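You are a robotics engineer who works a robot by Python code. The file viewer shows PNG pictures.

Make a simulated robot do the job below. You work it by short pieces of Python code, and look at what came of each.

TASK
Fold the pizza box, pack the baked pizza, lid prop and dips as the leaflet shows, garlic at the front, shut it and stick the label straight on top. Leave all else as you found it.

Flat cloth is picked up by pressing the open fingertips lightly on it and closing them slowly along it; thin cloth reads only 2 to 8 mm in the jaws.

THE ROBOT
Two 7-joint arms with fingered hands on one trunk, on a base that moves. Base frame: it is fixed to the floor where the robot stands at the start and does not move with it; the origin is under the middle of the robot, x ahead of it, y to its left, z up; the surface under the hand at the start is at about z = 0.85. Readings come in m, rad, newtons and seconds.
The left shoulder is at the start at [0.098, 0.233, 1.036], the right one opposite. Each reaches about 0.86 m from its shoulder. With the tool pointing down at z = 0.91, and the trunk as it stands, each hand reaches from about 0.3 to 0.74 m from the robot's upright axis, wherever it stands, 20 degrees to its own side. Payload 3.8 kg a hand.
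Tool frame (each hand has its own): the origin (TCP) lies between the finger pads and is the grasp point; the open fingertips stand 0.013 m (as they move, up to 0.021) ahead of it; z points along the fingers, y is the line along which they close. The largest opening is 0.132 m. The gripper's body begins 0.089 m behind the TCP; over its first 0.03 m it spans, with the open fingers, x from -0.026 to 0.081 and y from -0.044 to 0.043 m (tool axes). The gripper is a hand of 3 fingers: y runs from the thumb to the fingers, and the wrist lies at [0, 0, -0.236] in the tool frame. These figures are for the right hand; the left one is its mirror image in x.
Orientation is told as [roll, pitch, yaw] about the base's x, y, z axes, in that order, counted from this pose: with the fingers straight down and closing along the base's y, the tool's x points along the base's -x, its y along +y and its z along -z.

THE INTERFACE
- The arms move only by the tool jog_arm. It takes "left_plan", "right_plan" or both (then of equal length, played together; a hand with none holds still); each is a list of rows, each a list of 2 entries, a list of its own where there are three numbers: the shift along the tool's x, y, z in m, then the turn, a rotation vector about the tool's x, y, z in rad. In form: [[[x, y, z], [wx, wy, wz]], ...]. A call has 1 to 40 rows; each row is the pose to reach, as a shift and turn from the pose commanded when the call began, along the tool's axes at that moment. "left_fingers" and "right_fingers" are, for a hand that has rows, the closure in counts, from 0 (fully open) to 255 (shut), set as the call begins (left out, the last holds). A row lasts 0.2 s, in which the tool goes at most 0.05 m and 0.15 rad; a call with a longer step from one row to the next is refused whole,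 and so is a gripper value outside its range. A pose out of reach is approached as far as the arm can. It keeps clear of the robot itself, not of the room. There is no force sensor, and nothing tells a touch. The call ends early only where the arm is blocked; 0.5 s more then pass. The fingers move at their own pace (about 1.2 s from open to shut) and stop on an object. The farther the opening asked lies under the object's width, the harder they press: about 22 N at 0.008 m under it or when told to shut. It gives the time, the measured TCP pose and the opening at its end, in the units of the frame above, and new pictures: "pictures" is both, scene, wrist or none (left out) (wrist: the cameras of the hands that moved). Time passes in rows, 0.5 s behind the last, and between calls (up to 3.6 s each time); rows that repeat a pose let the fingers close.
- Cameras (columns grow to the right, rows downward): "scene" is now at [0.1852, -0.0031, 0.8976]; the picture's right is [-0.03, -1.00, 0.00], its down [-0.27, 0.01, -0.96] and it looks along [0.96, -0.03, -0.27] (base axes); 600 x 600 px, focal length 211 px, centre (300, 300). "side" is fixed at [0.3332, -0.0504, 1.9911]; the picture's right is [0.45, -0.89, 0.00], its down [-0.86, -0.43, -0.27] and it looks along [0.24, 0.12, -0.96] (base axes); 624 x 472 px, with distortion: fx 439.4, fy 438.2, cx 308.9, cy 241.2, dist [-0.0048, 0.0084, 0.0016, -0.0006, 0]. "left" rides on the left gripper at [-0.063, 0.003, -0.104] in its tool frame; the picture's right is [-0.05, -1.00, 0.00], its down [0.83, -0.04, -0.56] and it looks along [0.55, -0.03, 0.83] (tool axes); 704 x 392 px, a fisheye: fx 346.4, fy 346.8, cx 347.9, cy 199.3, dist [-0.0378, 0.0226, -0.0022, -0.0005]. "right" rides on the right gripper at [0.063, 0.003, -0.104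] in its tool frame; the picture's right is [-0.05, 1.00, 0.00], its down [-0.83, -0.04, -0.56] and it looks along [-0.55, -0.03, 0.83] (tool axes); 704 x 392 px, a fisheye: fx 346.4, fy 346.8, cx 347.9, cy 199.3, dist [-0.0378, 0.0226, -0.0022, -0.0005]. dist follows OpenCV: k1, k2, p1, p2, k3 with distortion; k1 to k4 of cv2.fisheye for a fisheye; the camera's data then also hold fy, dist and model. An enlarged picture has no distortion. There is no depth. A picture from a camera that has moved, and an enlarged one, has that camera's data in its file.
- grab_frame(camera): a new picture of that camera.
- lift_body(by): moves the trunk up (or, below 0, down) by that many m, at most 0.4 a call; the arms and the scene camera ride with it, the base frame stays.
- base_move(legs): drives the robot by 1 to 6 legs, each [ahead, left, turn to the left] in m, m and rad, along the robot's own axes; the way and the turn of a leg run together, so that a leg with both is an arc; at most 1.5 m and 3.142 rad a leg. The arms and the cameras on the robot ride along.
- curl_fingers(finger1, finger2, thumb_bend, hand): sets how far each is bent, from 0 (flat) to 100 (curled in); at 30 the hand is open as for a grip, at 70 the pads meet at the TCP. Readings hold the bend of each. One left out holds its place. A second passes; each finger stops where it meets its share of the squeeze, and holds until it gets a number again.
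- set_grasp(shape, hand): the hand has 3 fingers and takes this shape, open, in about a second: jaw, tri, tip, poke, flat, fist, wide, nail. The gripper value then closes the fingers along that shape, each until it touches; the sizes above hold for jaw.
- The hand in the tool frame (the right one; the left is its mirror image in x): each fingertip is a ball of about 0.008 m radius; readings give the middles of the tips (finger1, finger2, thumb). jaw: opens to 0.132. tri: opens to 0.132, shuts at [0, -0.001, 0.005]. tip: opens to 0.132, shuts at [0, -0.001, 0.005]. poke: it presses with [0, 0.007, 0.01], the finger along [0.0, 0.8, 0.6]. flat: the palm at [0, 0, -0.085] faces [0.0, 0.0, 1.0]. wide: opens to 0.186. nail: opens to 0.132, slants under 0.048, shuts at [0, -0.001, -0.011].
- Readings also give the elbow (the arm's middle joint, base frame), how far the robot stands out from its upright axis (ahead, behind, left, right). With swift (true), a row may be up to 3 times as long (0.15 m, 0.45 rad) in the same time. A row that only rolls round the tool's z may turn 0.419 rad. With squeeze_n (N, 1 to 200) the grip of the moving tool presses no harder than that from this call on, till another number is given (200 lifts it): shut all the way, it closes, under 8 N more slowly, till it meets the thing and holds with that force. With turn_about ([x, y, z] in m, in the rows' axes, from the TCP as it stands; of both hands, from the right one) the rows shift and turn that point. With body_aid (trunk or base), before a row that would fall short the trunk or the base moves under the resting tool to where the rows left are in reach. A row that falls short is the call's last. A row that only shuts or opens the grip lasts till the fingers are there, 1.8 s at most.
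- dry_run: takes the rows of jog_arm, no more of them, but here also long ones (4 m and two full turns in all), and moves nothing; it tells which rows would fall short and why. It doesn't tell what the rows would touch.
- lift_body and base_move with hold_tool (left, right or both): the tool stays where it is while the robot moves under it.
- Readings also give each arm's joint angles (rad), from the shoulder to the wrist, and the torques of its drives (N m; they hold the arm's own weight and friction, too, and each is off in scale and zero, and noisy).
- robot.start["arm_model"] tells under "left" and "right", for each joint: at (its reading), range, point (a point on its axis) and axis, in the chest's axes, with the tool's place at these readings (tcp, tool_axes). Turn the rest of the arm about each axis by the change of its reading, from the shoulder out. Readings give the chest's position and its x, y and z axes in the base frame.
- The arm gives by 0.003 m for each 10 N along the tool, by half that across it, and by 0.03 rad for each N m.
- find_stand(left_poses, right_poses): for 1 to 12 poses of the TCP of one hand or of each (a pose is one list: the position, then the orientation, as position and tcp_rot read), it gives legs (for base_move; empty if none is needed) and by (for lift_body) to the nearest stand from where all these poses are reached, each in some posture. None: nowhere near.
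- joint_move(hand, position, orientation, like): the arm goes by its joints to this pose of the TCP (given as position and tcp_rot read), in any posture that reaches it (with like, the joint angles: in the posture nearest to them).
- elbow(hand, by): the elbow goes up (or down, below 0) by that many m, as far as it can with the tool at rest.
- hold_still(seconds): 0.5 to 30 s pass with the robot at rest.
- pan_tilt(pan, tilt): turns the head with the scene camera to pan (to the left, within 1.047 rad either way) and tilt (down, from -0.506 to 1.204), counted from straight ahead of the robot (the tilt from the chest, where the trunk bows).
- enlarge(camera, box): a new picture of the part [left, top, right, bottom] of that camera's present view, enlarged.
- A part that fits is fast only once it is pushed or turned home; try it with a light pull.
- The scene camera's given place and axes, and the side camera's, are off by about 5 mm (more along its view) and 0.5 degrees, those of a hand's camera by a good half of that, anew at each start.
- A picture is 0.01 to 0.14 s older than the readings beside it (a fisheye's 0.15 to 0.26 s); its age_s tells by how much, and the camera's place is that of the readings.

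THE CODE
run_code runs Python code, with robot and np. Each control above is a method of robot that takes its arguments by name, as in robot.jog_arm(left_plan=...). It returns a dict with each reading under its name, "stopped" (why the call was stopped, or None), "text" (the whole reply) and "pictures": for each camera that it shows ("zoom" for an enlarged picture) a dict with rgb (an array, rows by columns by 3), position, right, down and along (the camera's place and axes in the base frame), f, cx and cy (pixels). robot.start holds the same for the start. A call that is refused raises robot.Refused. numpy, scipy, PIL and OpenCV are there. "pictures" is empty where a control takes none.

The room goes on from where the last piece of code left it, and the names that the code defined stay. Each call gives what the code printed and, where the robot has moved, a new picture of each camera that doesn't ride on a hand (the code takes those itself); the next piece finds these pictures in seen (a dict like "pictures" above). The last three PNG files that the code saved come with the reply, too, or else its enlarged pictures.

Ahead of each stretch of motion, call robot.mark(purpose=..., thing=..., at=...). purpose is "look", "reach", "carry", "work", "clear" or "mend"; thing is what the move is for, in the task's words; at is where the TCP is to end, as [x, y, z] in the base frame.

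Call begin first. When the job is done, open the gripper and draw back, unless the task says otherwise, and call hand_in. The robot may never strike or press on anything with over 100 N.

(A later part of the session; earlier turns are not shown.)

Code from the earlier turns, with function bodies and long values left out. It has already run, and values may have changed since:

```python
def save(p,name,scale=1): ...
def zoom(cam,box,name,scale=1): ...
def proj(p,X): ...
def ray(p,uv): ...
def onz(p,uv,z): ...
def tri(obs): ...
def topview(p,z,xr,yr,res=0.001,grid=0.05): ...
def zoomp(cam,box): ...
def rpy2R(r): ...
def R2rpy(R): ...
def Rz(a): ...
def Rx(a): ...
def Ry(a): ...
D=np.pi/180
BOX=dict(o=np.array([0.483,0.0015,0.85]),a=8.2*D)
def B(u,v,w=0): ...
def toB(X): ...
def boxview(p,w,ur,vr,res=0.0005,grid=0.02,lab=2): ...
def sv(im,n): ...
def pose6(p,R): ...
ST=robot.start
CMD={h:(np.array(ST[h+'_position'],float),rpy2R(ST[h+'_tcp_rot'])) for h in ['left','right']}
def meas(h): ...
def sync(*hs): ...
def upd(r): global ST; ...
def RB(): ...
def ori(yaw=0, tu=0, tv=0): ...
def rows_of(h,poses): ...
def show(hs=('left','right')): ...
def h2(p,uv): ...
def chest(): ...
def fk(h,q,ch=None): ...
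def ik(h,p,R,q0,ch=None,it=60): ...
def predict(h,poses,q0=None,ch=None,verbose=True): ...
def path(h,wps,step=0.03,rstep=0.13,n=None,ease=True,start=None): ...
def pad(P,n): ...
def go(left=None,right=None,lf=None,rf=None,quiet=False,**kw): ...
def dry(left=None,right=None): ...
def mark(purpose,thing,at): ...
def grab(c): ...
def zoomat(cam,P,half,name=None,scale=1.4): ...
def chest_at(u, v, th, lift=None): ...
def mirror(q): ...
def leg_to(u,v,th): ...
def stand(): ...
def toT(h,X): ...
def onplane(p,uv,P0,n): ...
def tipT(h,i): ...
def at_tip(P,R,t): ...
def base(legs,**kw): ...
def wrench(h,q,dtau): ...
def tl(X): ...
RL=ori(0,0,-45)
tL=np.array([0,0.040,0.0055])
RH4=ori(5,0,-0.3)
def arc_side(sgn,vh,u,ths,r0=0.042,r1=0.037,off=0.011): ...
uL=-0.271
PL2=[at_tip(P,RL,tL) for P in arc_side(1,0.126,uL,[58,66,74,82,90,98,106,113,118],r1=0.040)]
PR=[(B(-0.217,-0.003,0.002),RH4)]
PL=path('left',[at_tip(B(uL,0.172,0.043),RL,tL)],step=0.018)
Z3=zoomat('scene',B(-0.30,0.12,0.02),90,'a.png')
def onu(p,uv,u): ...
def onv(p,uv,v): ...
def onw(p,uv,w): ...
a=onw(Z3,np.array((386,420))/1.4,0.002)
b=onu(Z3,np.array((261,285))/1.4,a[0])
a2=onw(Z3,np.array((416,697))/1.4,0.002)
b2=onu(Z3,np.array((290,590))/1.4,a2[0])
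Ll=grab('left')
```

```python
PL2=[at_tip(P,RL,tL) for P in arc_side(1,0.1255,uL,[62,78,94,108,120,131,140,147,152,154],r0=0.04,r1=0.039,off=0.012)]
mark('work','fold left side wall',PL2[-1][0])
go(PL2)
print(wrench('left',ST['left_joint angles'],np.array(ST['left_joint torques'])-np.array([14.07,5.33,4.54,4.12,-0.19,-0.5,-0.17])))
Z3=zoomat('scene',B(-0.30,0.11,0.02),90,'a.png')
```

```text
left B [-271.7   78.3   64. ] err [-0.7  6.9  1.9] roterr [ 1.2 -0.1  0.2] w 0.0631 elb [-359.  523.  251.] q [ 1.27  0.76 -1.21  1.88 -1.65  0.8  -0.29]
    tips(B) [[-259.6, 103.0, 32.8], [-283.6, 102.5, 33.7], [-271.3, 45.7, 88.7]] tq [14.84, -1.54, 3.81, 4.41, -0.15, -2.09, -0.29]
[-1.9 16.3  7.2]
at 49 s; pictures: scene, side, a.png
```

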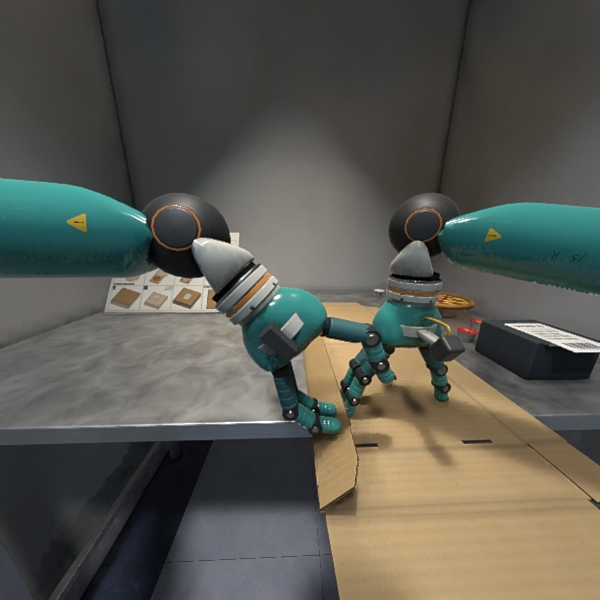

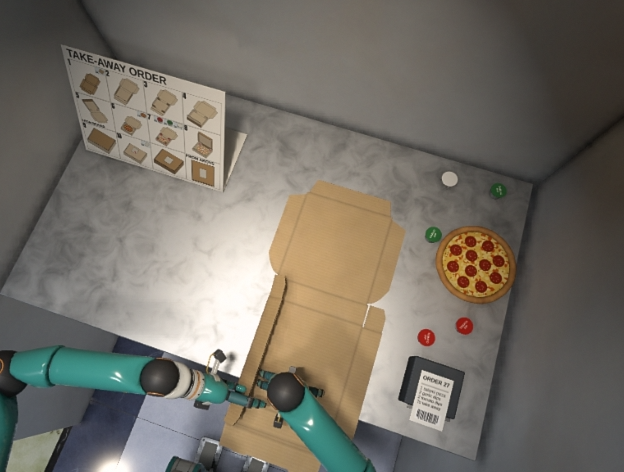

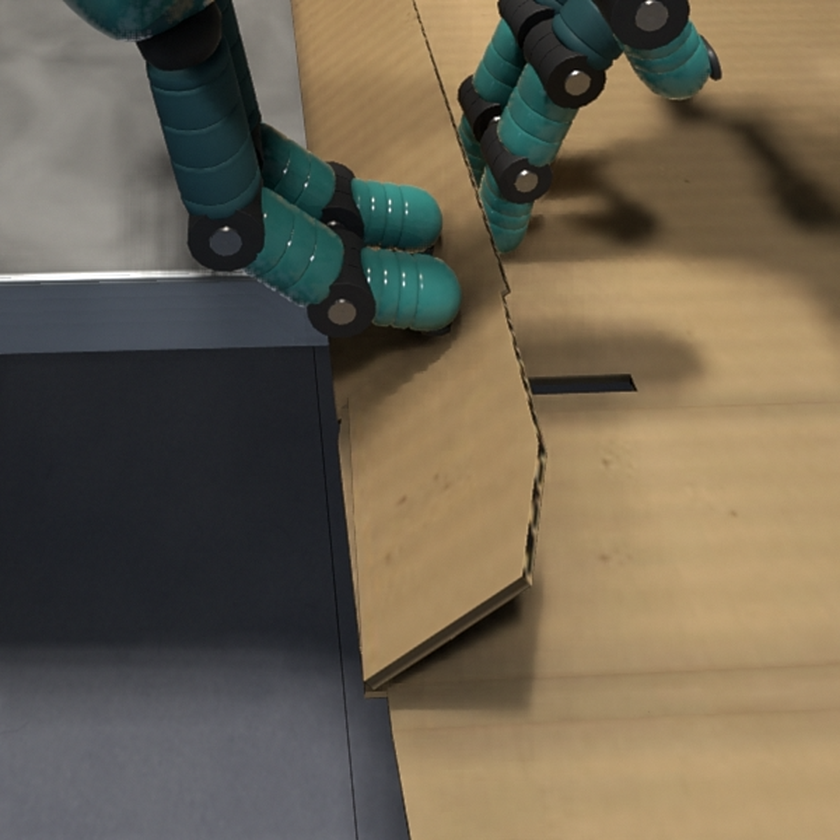

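```python
b=onu(Z3,np.array((507,293))/1.4,-0.283);print('top',b,np.degrees(np.arctan2(b[2]-0.002,b[1]-0.1262)),np.hypot(b[2]-0.002,b[1]-0.1262))
PL=path('left',[at_tip(B(uL,0.112,0.044),RL,tL),at_tip(B(uL,0.135,0.048),RL,tL),at_tip(B(uL,0.163,0.045),RL,tL)],step=0.016)
mark('clear','left side wall',PL[-1][0])
go(PL)
Z3=zoomat('scene',B(-0.30,0.12,0.02),90,'a.png')
```

```text
top [-0.283       0.08757232  0.03722347] 137.6392102890241 0.052276094512211484
left B [-272.1  139.    78.7] err [-1.1  0.4  1.5] roterr [-0.  -0.2 -0. ] w 0.0646 elb [-392.  581.  262.] q [ 1.2   0.94 -1.13  1.98 -1.52  0.8  -0.45]
    tips(B) [[-260.5, 163.5, 47.0], [-284.7, 164.5, 46.2], [-271.8, 107.0, 104.1]] tq [14.85, 4.23, 4.68, 4.01, -0.17, -0.5, -0.17]
at 51 s; pictures: scene, side, a.png
```

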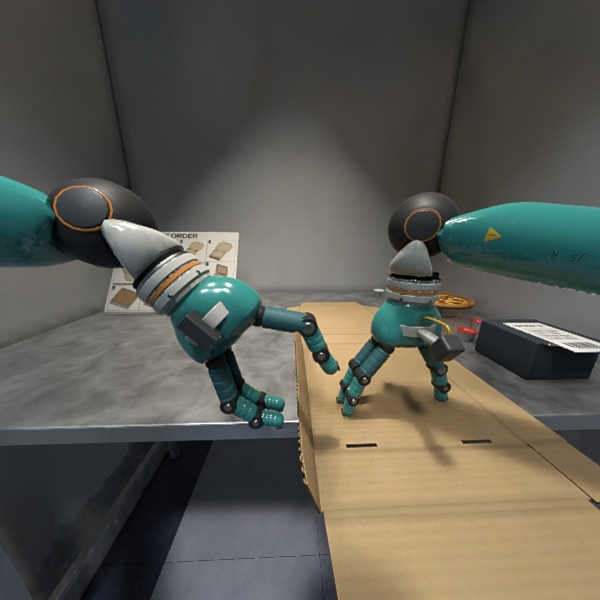

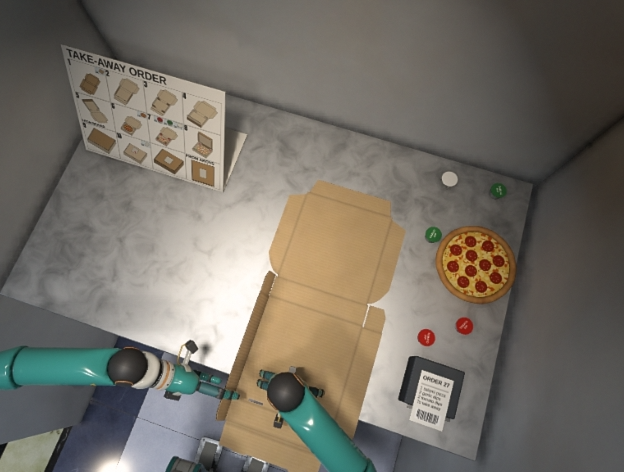

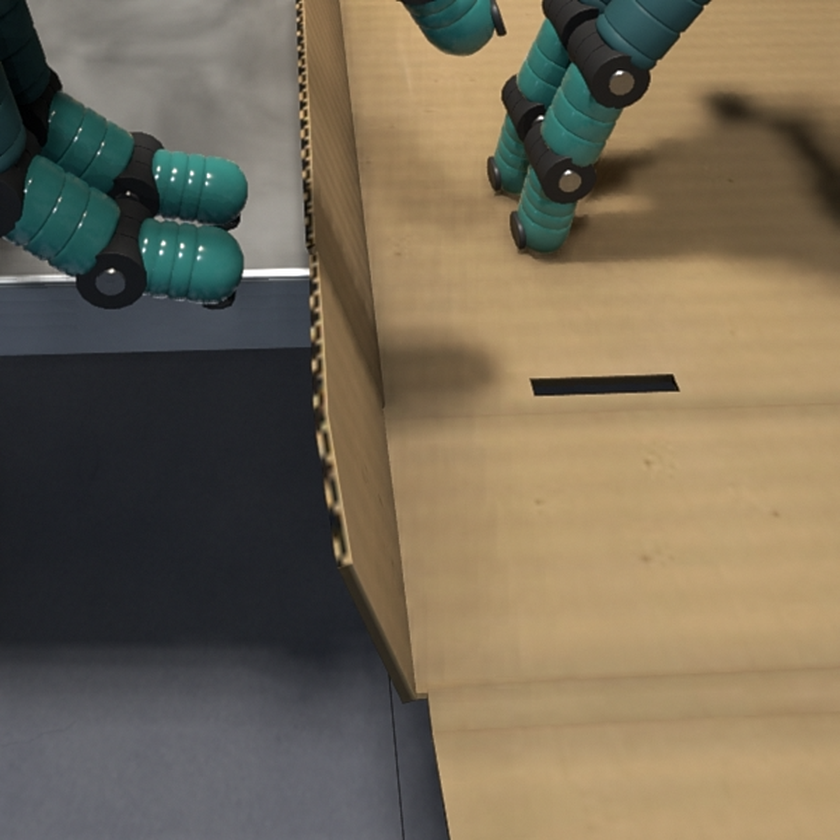

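```python
b=onu(Z3,np.array((318,255))/1.4,-0.283);print('top',b,np.degrees(np.arctan2(b[2]-0.002,b[1]-0.1262)),np.hypot(b[2]-0.002,b[1]-0.1262))
pts=[(0.148,0.042),(0.133,0.044),(0.119,0.044),(0.107,0.041),(0.098,0.036),(0.092,0.031),(0.088,0.026)]
PL2=[at_tip(B(uL,v,w),RL,tL) for v,w in pts]
mark('work','fold left side wall',PL2[-1][0])
go(PL2,[CMD['right']],rf=22)
print(wrench('left',ST['left_joint angles'],np.array(ST['left_joint torques'])-np.array([14.85,4.23,4.68,4.01,-0.17,-0.5,-0.17])))
Z3=zoomat('scene',B(-0.30,0.11,0.02),90,'a.png')
save(grab('left'),'b.png',1.5)
```

```text
top [-0.283       0.14216148  0.04981074] 71.53855823024062 0.0504047189737596
left B [-270.7   73.9   63.5] err [ 0.3 10.3  5.3] roterr [2.  0.1 0.2] w 0.0652 elb [-356.  519.  253.] q [ 1.29  0.74 -1.22  1.87 -1.66  0.81 -0.27]
    tips(B) [[-259.4, 100.9, 31.9], [-282.6, 101.2, 32.9], [-270.3, 41.0, 87.7]] tq [12.73, -4.24, 1.47, 4.01, -0.7, -2.66, -0.29]
right B [-216.3    1.1   16.1] err [ 0.7  4.1 14.1] roterr [ 0.8 -0.6  0.3] w 0.1189 elb [-389. -244.  207.] q [ 1.07  0.76 -0.84  1.75 -1.96  1.74  2.52]
    tips(B) [[-234.1, 65.7, 10.5], [-211.0, 68.0, 10.6], [-209.2, -68.7, 11.9]] tq [2.95, 1.58, -2.24, -0.14, 0.58, 0.05, 0.21]
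[-5.  26.1 16.6]
at 53 s; pictures: scene, side, a.png, b.png
```

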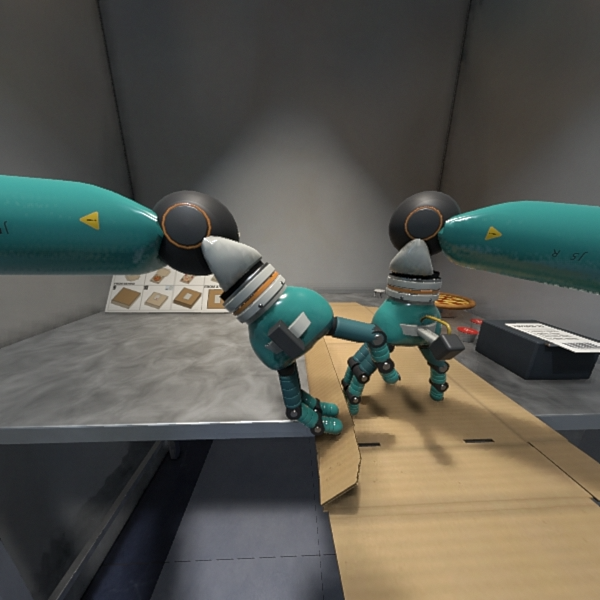

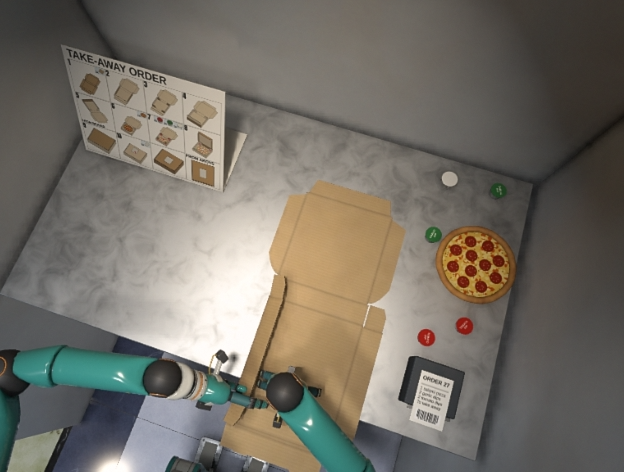

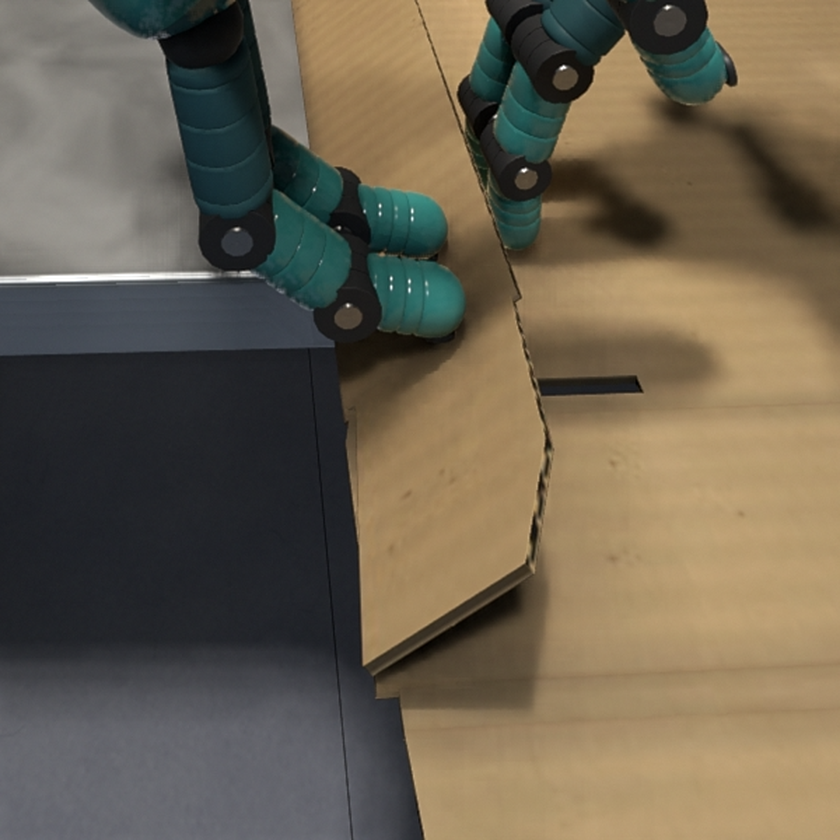

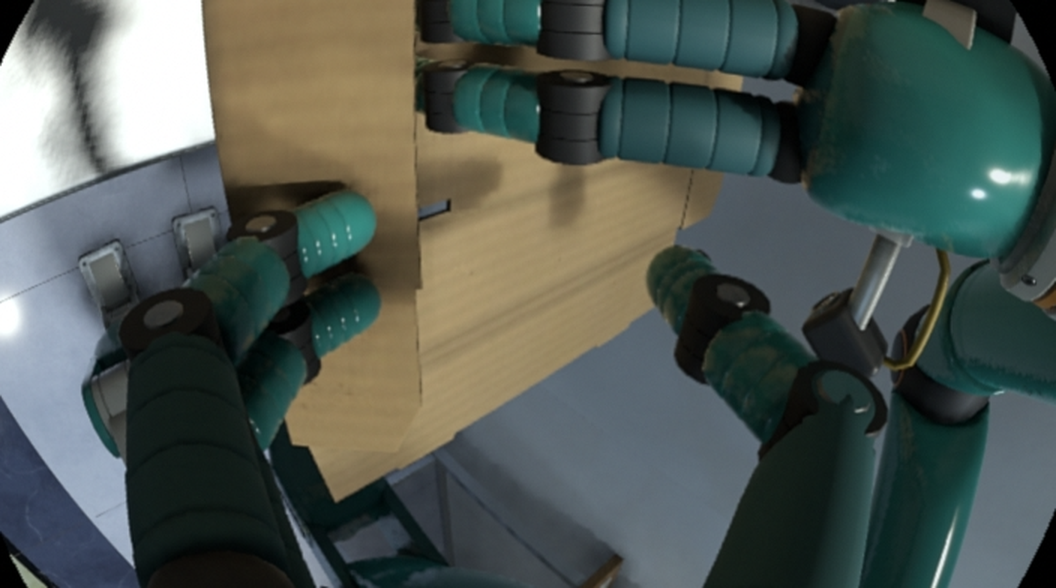

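```python
PL=path('left',[at_tip(B(uL,0.110,0.043),RL,tL),at_tip(B(uL,0.135,0.050),RL,tL),at_tip(B(uL,0.163,0.050),RL,tL)],step=0.02)
mark('clear','left side wall',PL[-1][0])
go(PL,[(B(-0.217,-0.001,0.007),RH4)],rf=0)
Z3=zoomat('scene',B(-0.30,0.12,0.02),90,'a.png')
```

```text
left B [-271.9  138.3   80.7] err [-0.9 -0.3 -1.5] roterr [ 0.  -0.2 -0.1] w 0.0645 elb [-387.  580.  265.] q [ 1.21  0.94 -1.13  1.98 -1.51  0.8  -0.43]
    tips(B) [[-259.4, 163.2, 49.8], [-283.2, 163.0, 48.6], [-271.7, 106.2, 106.1]] tq [14.25, 4.35, 5.05, 4.16, -0.18, -0.67, -0.2]
right B [-215.8    1.6   14.2] err [1.2 2.6 7.2] roterr [ 0.4 -0.3  0.2] w 0.1314 elb [-385. -244.  206.] q [ 1.08  0.76 -0.85  1.75 -1.96  1.75  2.53]
    tips(B) [[-234.7, 74.6, 9.7], [-210.7, 78.2, 8.9], [-208.8, -74.5, 10.1]] tq [8.74, 3.62, 2.47, 0.99, 0.03, -0.02, 0.03]
at 55 s; pictures: scene, side, a.png
```

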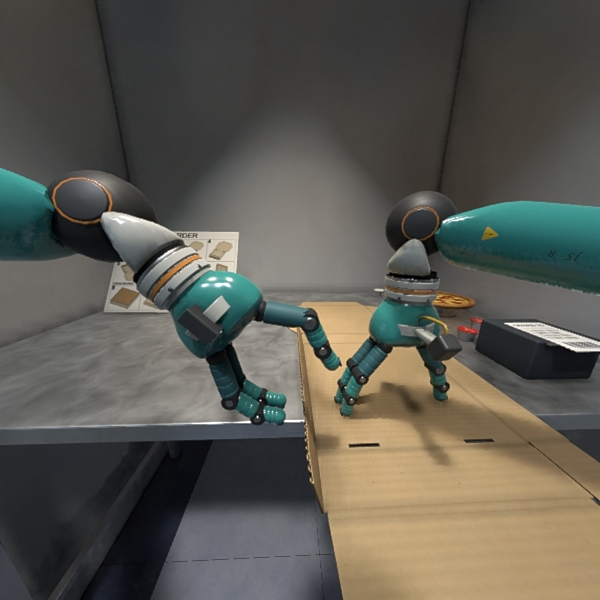

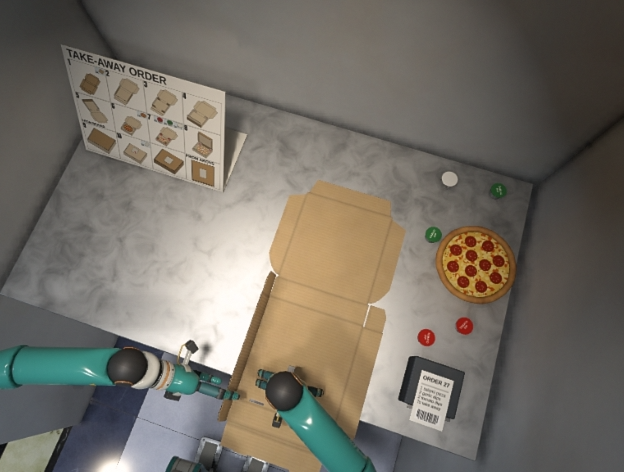

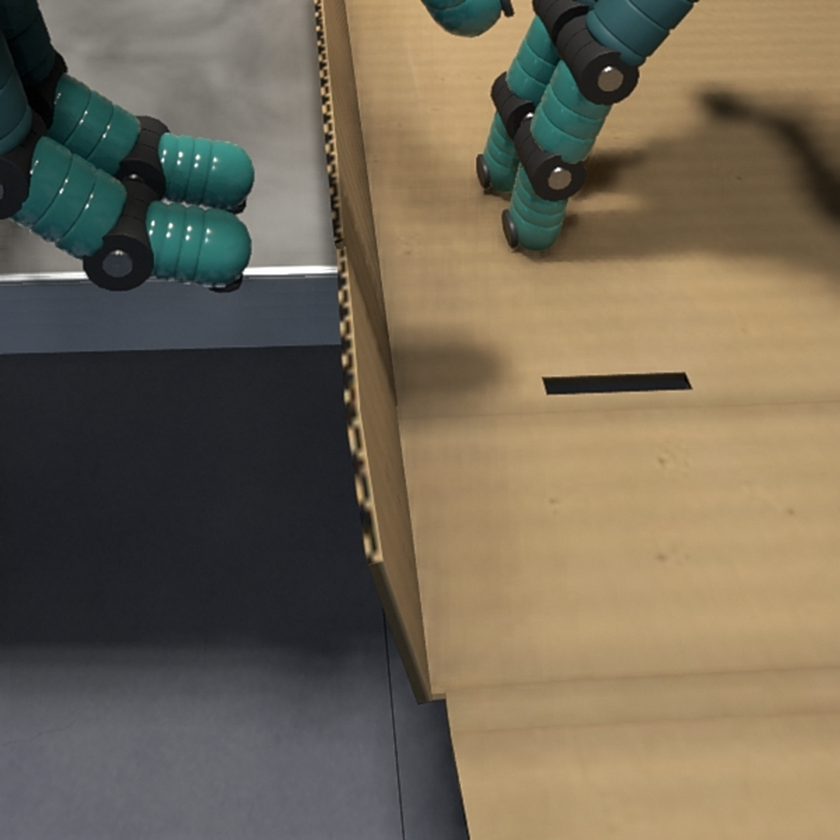

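```python
b=onu(Z3,np.array((346,250))/1.4,-0.283);a=onw(Z3,np.array((398,412))/1.4,0.002);print(a,b,np.degrees(np.arctan2(b[2]-0.002,b[1]-a[1])))
RR=ori(0,0,45);tR=np.array([0,-0.0415,0.0045]);uR=-0.266
PL=path('left',[(B(-0.262,0.14,0.125),ori(0,0,-30)),(B(-0.225,0.06,0.105),ori(0,0,-8)),(B(-0.20,0.005,0.06),ori(0)),(B(-0.20,0.005,0.024),ori(0))],step=0.032)
PR=path('right',[(B(-0.222,-0.02,0.055),ori(3,0,3)),(B(-0.255,-0.13,0.075),ori(0,0,25)),at_tip(B(uR,-0.215,0.02),RR,tR)],n=len(PL))
dry(PL,PR);predict('left',PL);o=predict('right',PR+[at_tip(B(uR,-0.205,-0.02),RR,tR)])
print([round(float(np.linalg.norm(a[0]-b[0])),3) for a,b in zip(PL,PR)])
```

```text
[-0.28327754  0.12296199  0.002     ] [-0.283       0.13596532  0.0503435 ] 74.94503363753054
dry: every row is in reach
left maxerr 0.0001 elbow v range 0.263 0.571 end elbow [-0.342  0.263  0.311] q [ 1.73  0.03 -1.44  0.86 -1.53  1.39 -0.4 ]
right maxerr 0.0000 elbow v range -0.382 -0.251 end elbow [-0.564 -0.371  0.189] q [ 0.38  1.12 -0.2   1.54 -1.23  1.46  1.7 ]
[0.172, 0.177, 0.184, 0.181, 0.174, 0.175, 0.173, 0.177, 0.192, 0.207]
at 55 s; pictures: scene, side
```

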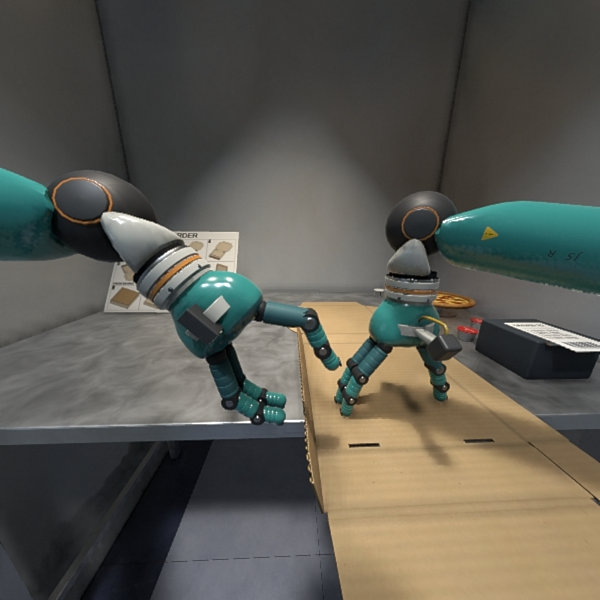

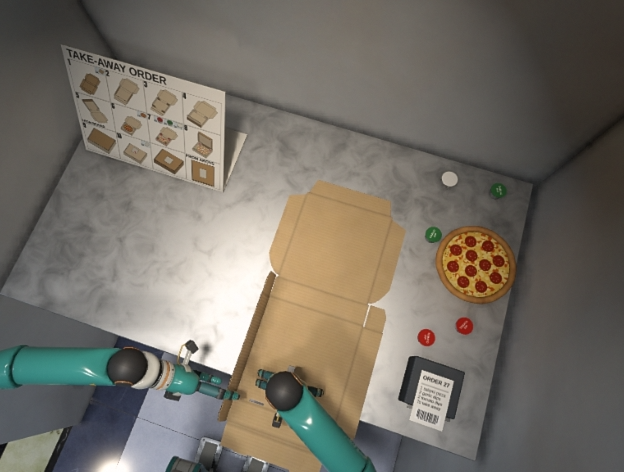

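```python
mark('reach','pizza box base and right side wall',PR[-1][0])
r=upd(robot.set_grasp(shape='jaw',hand='right'))
go(PL,PR,lf=0,rf=130)
sv(boxview(grab('left'),0.002,(-0.44,-0.14),(-0.24,0.2),res=0.0005,grid=0.01),'b.png')
sv(boxview(grab('right'),0.002,(-0.32,0.08),(-0.28,0.1),res=0.0005,grid=0.01),'c.png')
```

```text
left B [-199.5    4.9   22.4] err [ 0.5 -0.1 -1.6] roterr [-0.1 -0.2  0.1] w 0.1314 elb [-343.  265.  310.] q [ 1.71  0.03 -1.44  0.87 -1.55  1.39 -0.4 ]
    tips(B) [[-188.2, 78.8, 17.4], [-211.9, 79.1, 17.2], [-200.0, -70.5, 17.8]] tq [17.73, 4.7, 2.76, 3.03, -0.38, -0.01, -0.18]
right B [-266.2 -187.    51.3] err [-0.2  1.8 -1.2] roterr [-0.1 -0.1  0.2] w 0.0644 elb [-564. -388.  226.] q [ 0.4   1.23 -0.23  1.57 -1.12  1.44  1.72]
    tips(B) [[-278.8, -155.3, 76.3], [-254.1, -155.3, 75.9], [-266.7, -213.1, 20.2]] tq [8.41, 13.07, 6.48, 1.77, 0.61, -0.08, 0.08]
at 59 s; pictures: scene, side, b.png, c.png
```

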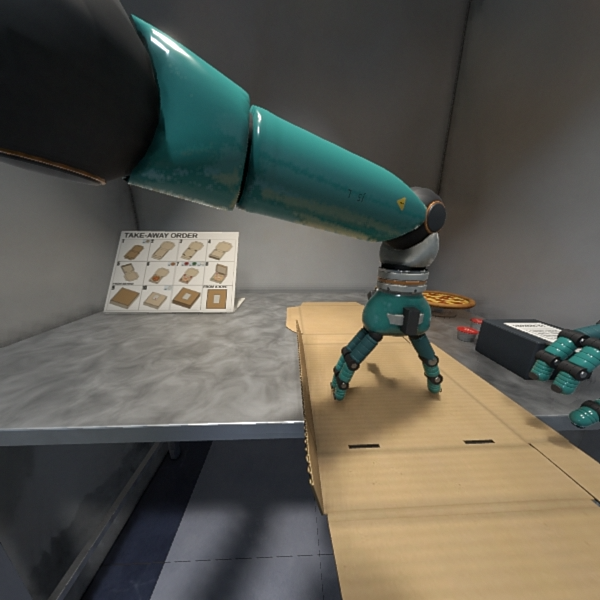

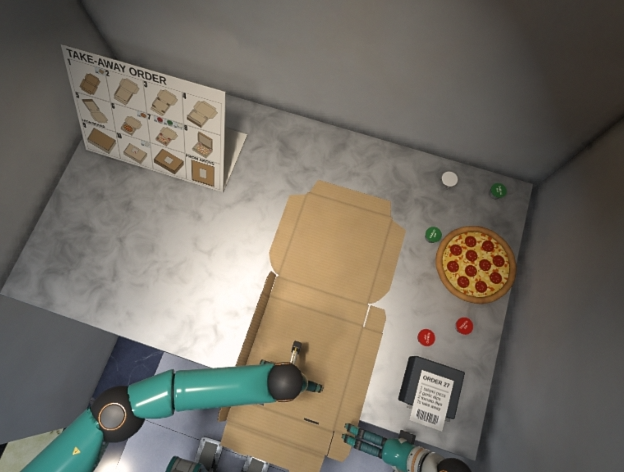

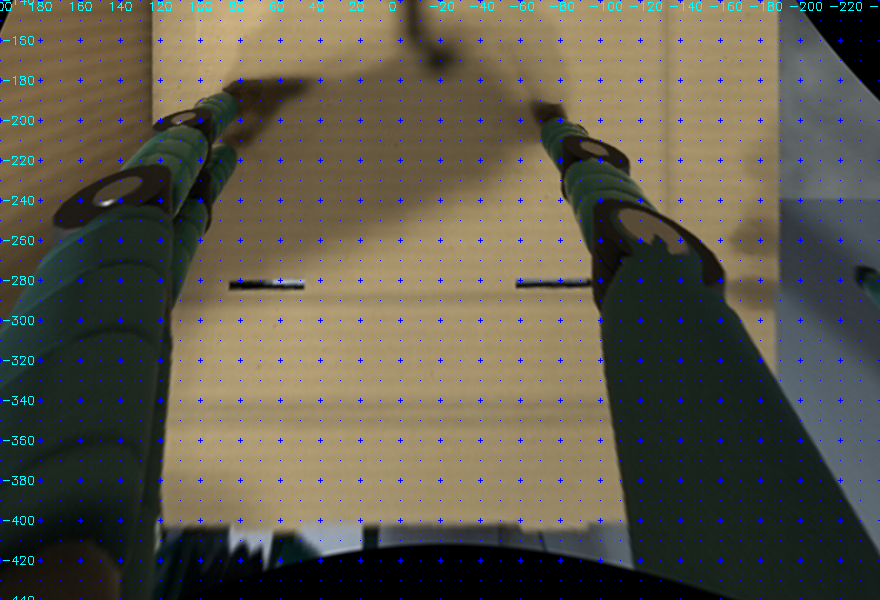

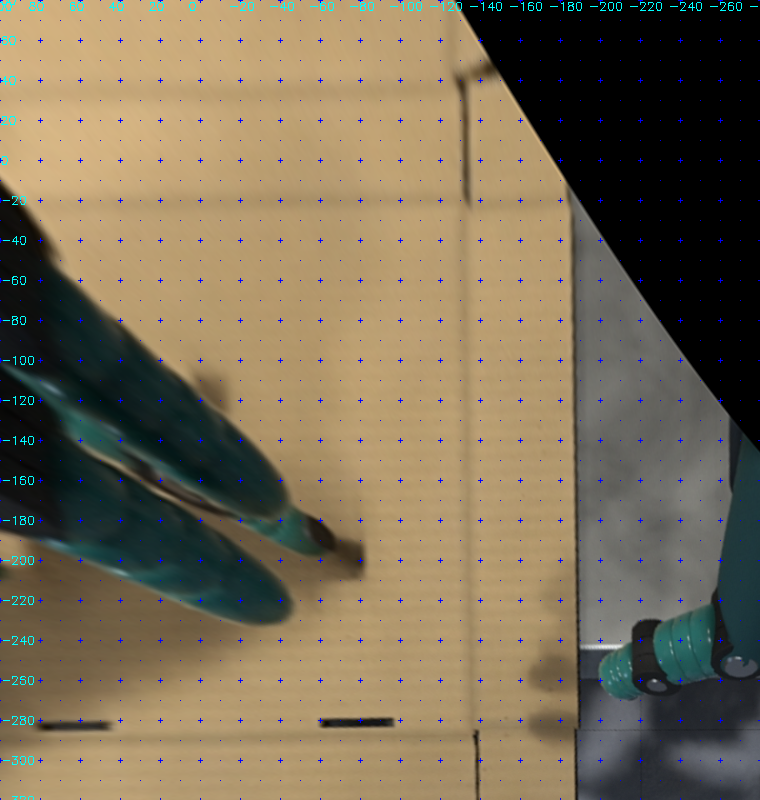

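```python
PR=path('right',[at_tip(B(uR,-0.212,-0.008),RR,tR),at_tip(B(uR,-0.200,-0.020),RR,tR),at_tip(B(uR,-0.177,-0.019),RR,tR)],step=0.018)
PL=path('left',[(B(-0.20,0.003,0.003),ori(0))],n=len(PR))
go(PL,PR,quiet=True)
PR2=[at_tip(P,RR,tR) for P in arc_side(-1,-0.1335,uR,[0,12,25,38,51,64,77,90,103,116,128,139,148,155,158],r0=0.042,r1=0.040,off=0.011)]
mark('work','fold right side wall',PR2[-1][0])
go(None,PR2);show(['left'])
print(wrench('right',ST['right_joint angles'],np.array(ST['right_joint torques'])-np.array([8.41,13.07,6.48,1.77,0.61,-0.08,0.08])))
Z3=zoomat('scene',B(-0.28,-0.11,0.02),90,'a.png')
save(grab('right'),'b.png',1.5)
```

```text
right B [-265.9  -79.1   68.4] err [ 0.1 -4.7  8.7] roterr [-1.2 -0.2  0. ] w 0.0604 elb [-531. -371.  206.] q [ 0.52  1.15 -0.33  1.83 -1.27  1.32  2.06]
    tips(B) [[-278.4, -46.8, 92.8], [-253.7, -46.9, 92.4], [-265.7, -103.3, 41.1]] tq [6.47, 5.04, 1.58, 2.63, 0.31, -1.12, -0.05]
left B [-199.8    1.9   13.6] err [ 0.2 -1.1 10.6] roterr [ 0.4 -0.5 -0. ] w 0.1306 elb [-347.  257.  306.] q [ 1.71  0.   -1.45  0.82 -1.55  1.39 -0.42]
    tips(B) [[-187.8, 76.1, 9.1], [-211.2, 75.7, 9.1], [-199.9, -74.5, 9.9]] tq [6.27, -0.12, -2.1, 2.97, -0.03, -0.8, -0.17]
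[ -4.9 -16.2  15.1]
at 65 s; pictures: scene, side, a.png, b.png
```

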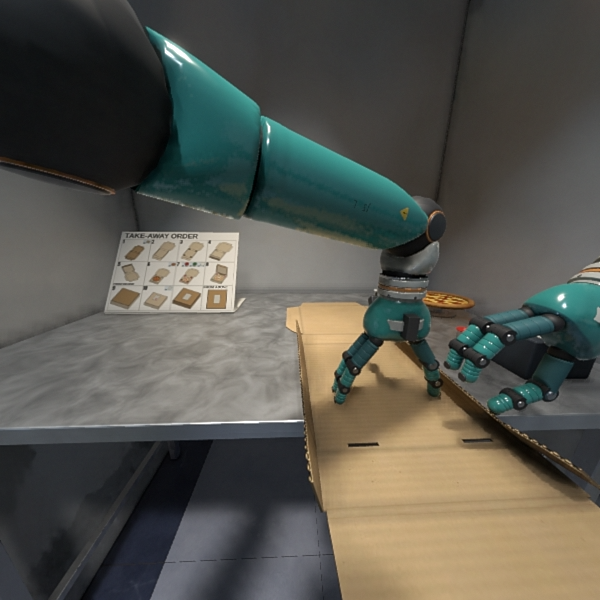

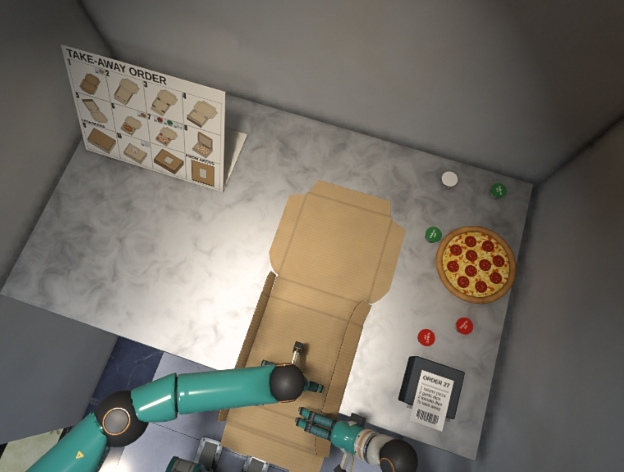

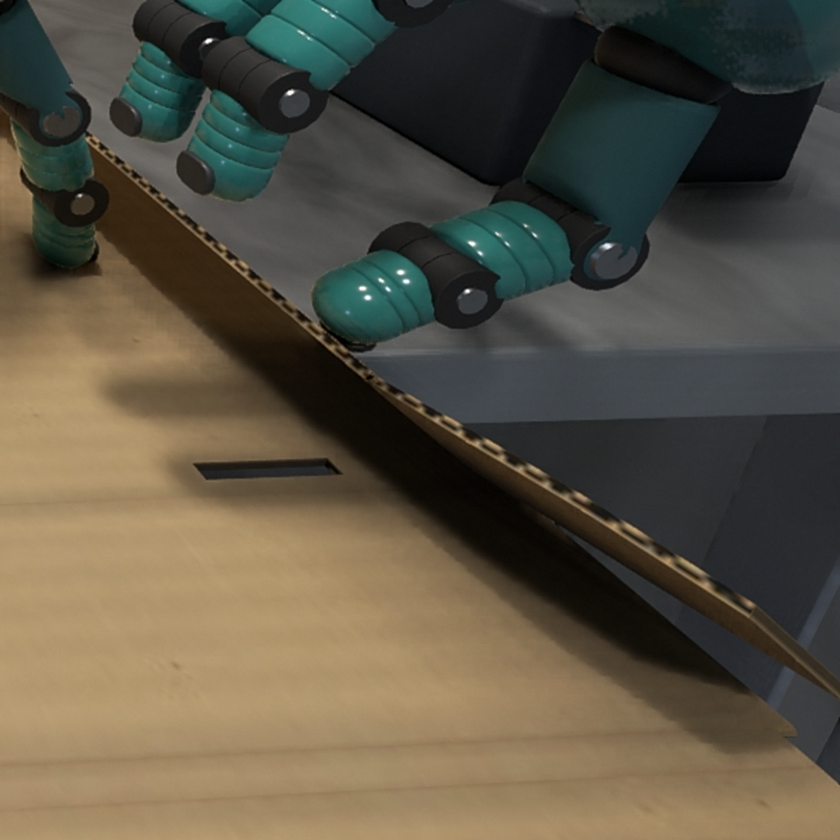

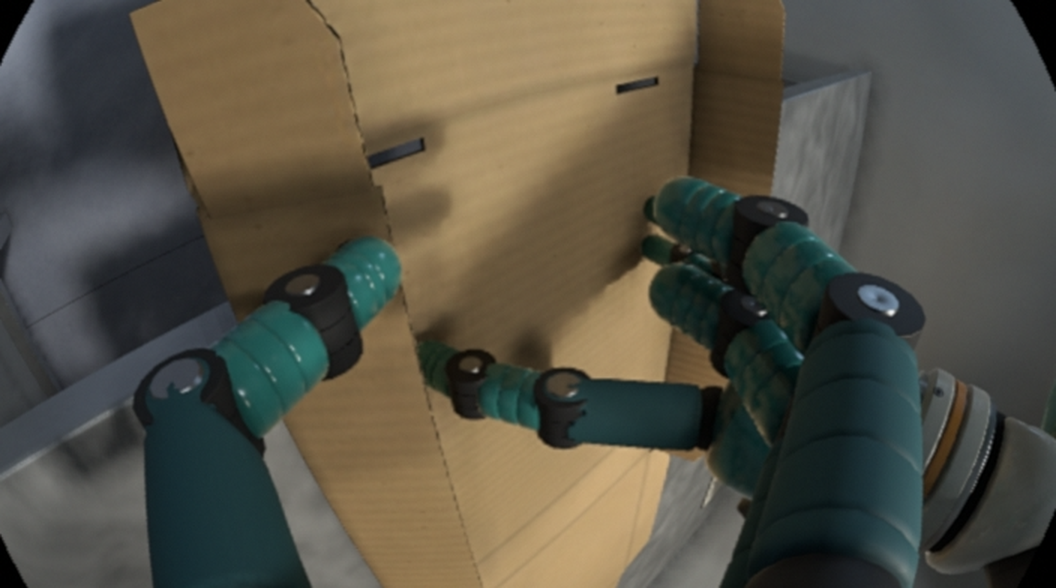

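```python
def digit_pts(ty):
    """(y,z) of base, mid joint, distal joint, tip for the jaw shape with the tip at |y|=ty"""
    sl=np.interp(ty,[0.008,0.04,0.074],[25,26,-12])*D
    tip=np.array([ty,0.005]);dj=tip+0.0205*np.array([np.sin(sl),-np.cos(sl)])
    b=np.array([0.027,-0.088]);L1,L2=0.0535,0.033
    d=np.linalg.norm(dj-b);a=(L1**2-L2**2+d*d)/(2*d);hh=np.sqrt(max(L1**2-a*a,0));e=(dj-b)/d
    m=b+a*e+hh*np.array([e[1],-e[0]])
    return b,m,dj,tip
def hand_spheres(h,ty,which='all'):
    S=[];b,m,dj,tip=digit_pts(ty);mx=1 if h=='right' else -1
    for nm,sg,xs in [('thumb',-1,[-0.005,0.005]),('fingers',1,[-0.014,-0.010,0.010,0.014])]:
        if which not in ('all',nm): continue
        for x in xs:
            for (p,q,r) in [(b,m,0.0105),(m,dj,0.009),(dj,tip,0.008)]:
                for t in np.linspace(0,1,7):
                    c=p+(q-p)*t;xx=x*(0.6 if (nm=='thumb' and r==0.008 and t>0.7) else 1)
                    S.append([xx,sg*c[0],c[1],r])
    if which in ('all','body'):
        for y in (-0.02,0,0.02):
            for z in (-0.11,-0.13): S.append([0,y,z,0.027])
        S+= [[0,0,-0.16,0.036],[0,0,-0.19,0.036],[0,0,-0.236,0.05],[mx*0.063,0.003,-0.108,0.02],[mx*0.04,0,-0.125,0.012],[-mx*0.035,0,-0.12,0.016]]
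    return np.array(S)
def world_sph(S,pose):
    p,R=pose;return np.c_[(S[:,:3]@R.T+p-BOX['o'])@RB(),S[:,3]]
def gap(A,Bs): return float((np.linalg.norm(A[:,None,:3]-Bs[None,:,:3],axis=2)-A[:,None,3]-Bs[None,:,3]).min())
def plate_gap(W,O,e,d,s1,h1,t=0.0015,s0=0,h0=0):
    X=W[:,:3]-O;s=np.clip(X@e,s0,s1);hh=np.clip(X@d,h0,h1)
    return float((np.linalg.norm(X-s[:,None]*e-hh[:,None]*d,axis=1)-W[:,3]-t).min())
def ear_frame(sv_,su,uh,vh,thw,phi):
    d=np.array([0,sv_*np.cos(thw*D),np.sin(thw*D)]);n=np.array([0,-sv_*np.sin(thw*D),np.cos(thw*D)]);U=np.array([su,0,0.])
    e=np.cos(phi*D)*U+np.sin(phi*D)*n;m=np.sin(phi*D)*U-np.cos(phi*D)*n
    return np.array([uh,vh,0.001]),e,d,m
def ear_path(h,which,ty,Rf,sv_,su,uh,vh,phis,s=0.040,hh=0.033,thw0=75):
    S=hand_spheres(h,ty,which);t=np.array([0,ty*(1 if which=='fingers' else -1),0.005]);out=[]
    for phi in phis:
        load=np.clip(phi/55,0,1);thw=thw0+10*load*np.cos(phi*D)
        O,e,d,m=ear_frame(sv_,su,uh,vh,thw,phi);R=Rf(phi);off=0.04
        while off>0:
            pose=at_tip(B(*(O+s*e+hh*d+off*m)),R,t)
            if plate_gap(world_sph(S,pose),O,e,d,0.055,0.048)<=0: break
            off-=0.0005
        out.append(pose)
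        if phi in phis[::3]: print(phi,'off',round(off,4),'ball',np.round(O+s*e+hh*d+off*m,3))
    return out
print(np.round(digit_pts(0.074),3),np.round(digit_pts(0.04),3))
def ori2(yaw,lean_u,lean_v,spin=0): return ori(yaw,lean_u,lean_v)
phis=[-14,0,16,32,48,64,80,96,112,126,138]
Rf=lambda phi: ori(np.interp(phi,[0,138],[0,-30]),np.interp(phi,[0,138],[12,30]),np.interp(phi,[0,138],[30,12]))
PE=ear_path('right','thumb',0.0415,Rf,-1,-1,-0.283,-0.1335,phis)
P0=path('right',[at_tip(B(-0.268,-0.122,0.05),RR,tR),at_tip(B(-0.285,-0.16,0.05),ori(0,5,38),tR),PE[0]],step=0.025)
SLh=world_sph(hand_spheres('left',0.074),meas('left'))
print([round(gap(world_sph(hand_spheres('right',0.0415),p),SLh),3) for p in P0+PE])
dry(None,P0+PE);predict('right',P0+PE);
```

```text
[[ 0.027 -0.088]
 [ 0.061 -0.047]
 [ 0.07  -0.015]
 [ 0.074  0.005]] [[ 0.027 -0.088]
 [ 0.059 -0.045]
 [ 0.049 -0.013]
 [ 0.04   0.005]]
-14 off 0.01 ball [-0.319 -0.161  0.028]
32 off 0.0105 ball [-0.322 -0.127  0.036]
80 off 0.0115 ball [-0.301 -0.105  0.042]
126 off 0.012 ball [-0.269 -0.108  0.046]
[0.029, 0.038, 0.059, 0.069, 0.077, 0.087, 0.087, 0.089, 0.083, 0.071, 0.059, 0.046, 0.033, 0.024, 0.013, 0.002, -0.003]
dry: every row is in reach
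right maxerr 0.0000 elbow v range -0.409 -0.313 end elbow [-0.542 -0.313  0.119] q [ 0.43  0.82 -0.19  2.33 -2.35  1.65  2.97]
at 65 s; pictures: scene, side
```

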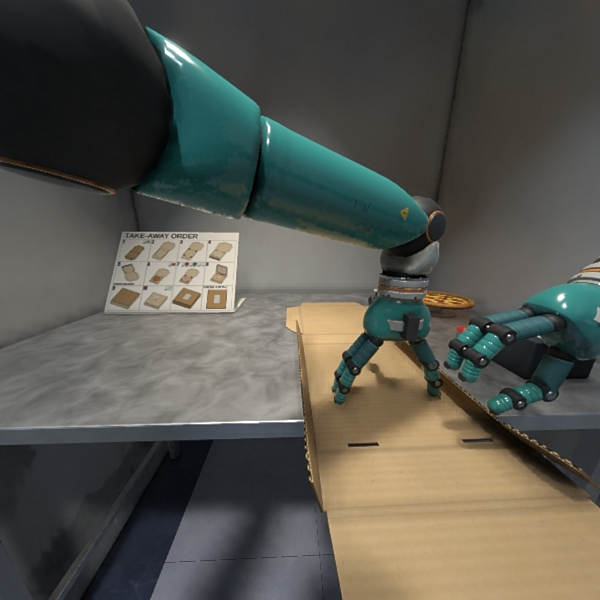

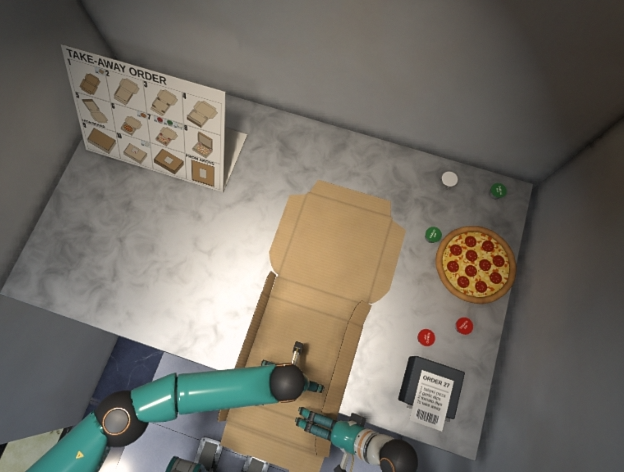

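```python
Rf=lambda phi: ori(np.interp(phi,[0,138],[0,8]),np.interp(phi,[0,138],[12,28]),np.interp(phi,[0,138],[20,14]))
phis=[-22,0,16,32,48,64,80,96,112,126,138]
PE=ear_path('right','thumb',0.0415,Rf,-1,-1,-0.283,-0.1335,phis)
P0=path('right',[at_tip(B(-0.267,-0.122,0.048),ori(0,0,40),tR),at_tip(B(-0.275,-0.16,0.045),ori(0,3,30),tR),at_tip(B(-0.30,-0.171,0.036),ori(0,8,24),tR),PE[0]],step=0.022)
print([round(gap(world_sph(hand_spheres('right',0.0415),p),SLh),3) for p in P0+PE])
dry(None,P0+PE);predict('right',P0+PE)
mark('reach','front right ear',PE[0][0])
go(None,P0)
sv(boxview(grab('left'),0.05,(-0.40,-0.14),(-0.24,0.2),res=0.0005,grid=0.01),'b.png')
save(grab('right'),'c.png',1.5)
```

```text
-22 off 0.0105 ball [-0.316 -0.166  0.026]
32 off 0.011 ball [-0.323 -0.128  0.036]
80 off 0.012 ball [-0.302 -0.105  0.042]
126 off 0.0115 ball [-0.269 -0.109  0.046]
[0.028, 0.038, 0.048, 0.06, 0.074, 0.083, 0.083, 0.087, 0.083, 0.078, 0.071, 0.065, 0.057, 0.049, 0.041, 0.035, 0.033]
dry: every row is in reach
right maxerr 0.0002 elbow v range -0.405 -0.372 end elbow [-0.537 -0.377  0.227] q [ 0.55  1.22 -0.52  2.39 -2.21  1.29  2.63]
right B [-317.4 -127.6   44.5] err [-0.3  1.  -0.8] roterr [-0.2  0.2 -0.2] w 0.0645 elb [-587. -407.  276.] q [ 0.33  1.43 -0.31  2.26 -1.69  1.15  2.41]
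    tips(B) [[-328.5, -87.3, 51.4], [-304.2, -89.4, 55.8], [-316.0, -165.7, 26.2]] tq [5.58, 10.64, 6.39, 0.67, 0.17, -0.44, -0.02]
at 67 s; pictures: scene, side, b.png, c.png
```

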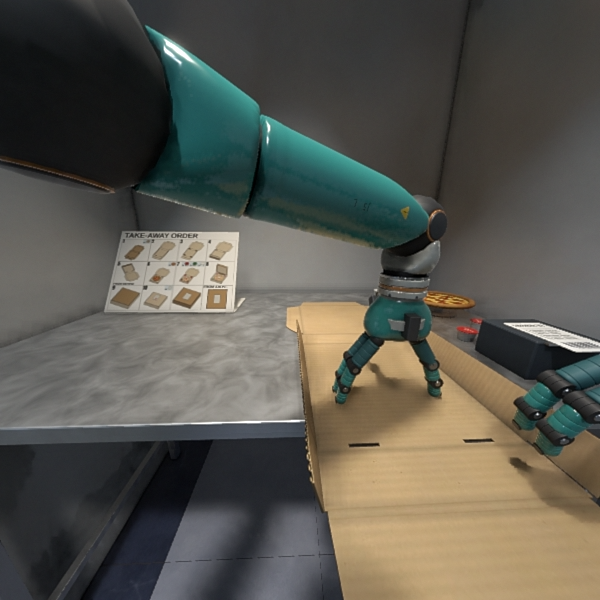

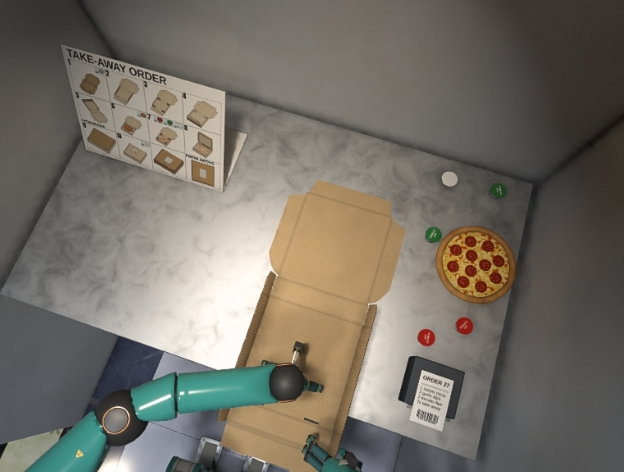

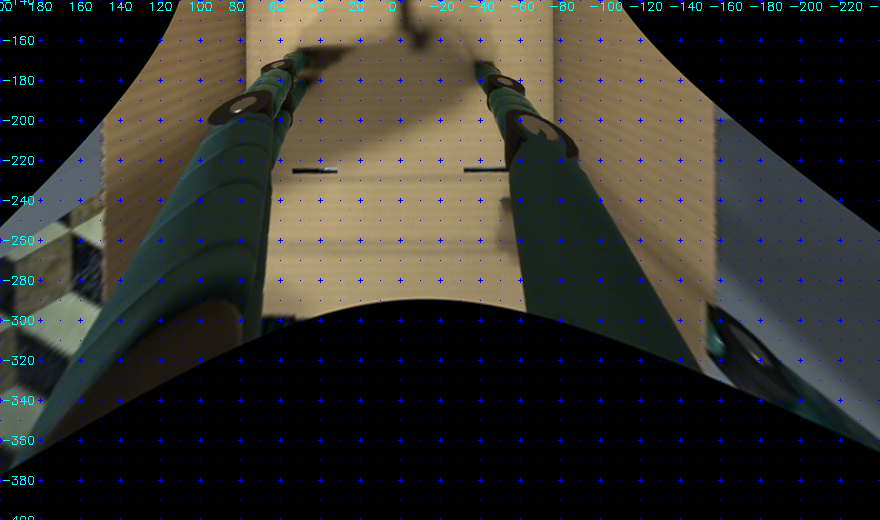

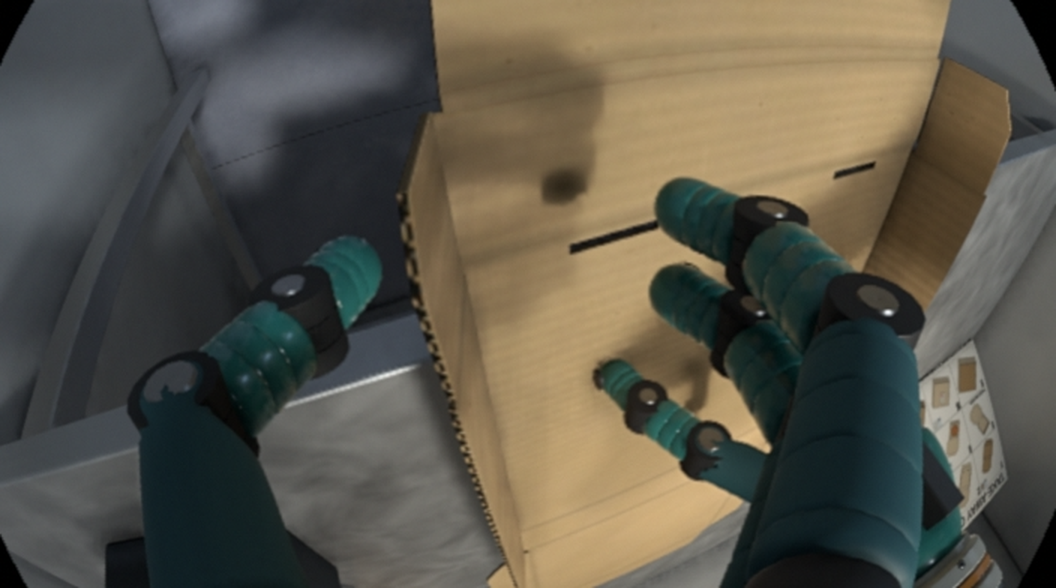

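```python
mark('work','fold front right ear',PE[-1][0])
upd(robot.pan_tilt(pan=-0.42,tilt=0.55))
go(None,PE[1:])
print(wrench('right',ST['right_joint angles'],np.array(ST['right_joint torques'])-np.array([5.58,10.64,6.39,0.67,0.17,-0.44,-0.02])))
Z3=zoomat('scene',B(-0.28,-0.11,0.03),70,'a.png')
save(grab('right'),'c.png',1.5)
```

```text
right B [-267.8  -75.1   56. ] err [ 0.2 -0.7 -0.4] roterr [ 0.1 -0.1  0.2] w 0.0638 elb [-536. -378.  224.] q [ 0.54  1.22 -0.5   2.39 -2.22  1.29  2.62]
    tips(B) [[-281.6, -35.1, 53.1], [-259.8, -34.8, 64.8], [-260.6, -113.3, 44.0]] tq [7.19, 8.53, 5.91, 1.16, -0.54, -0.38, -0.05]
[-2.5 -0.   0.5]
at 71 s; pictures: scene, side, a.png, c.png
```

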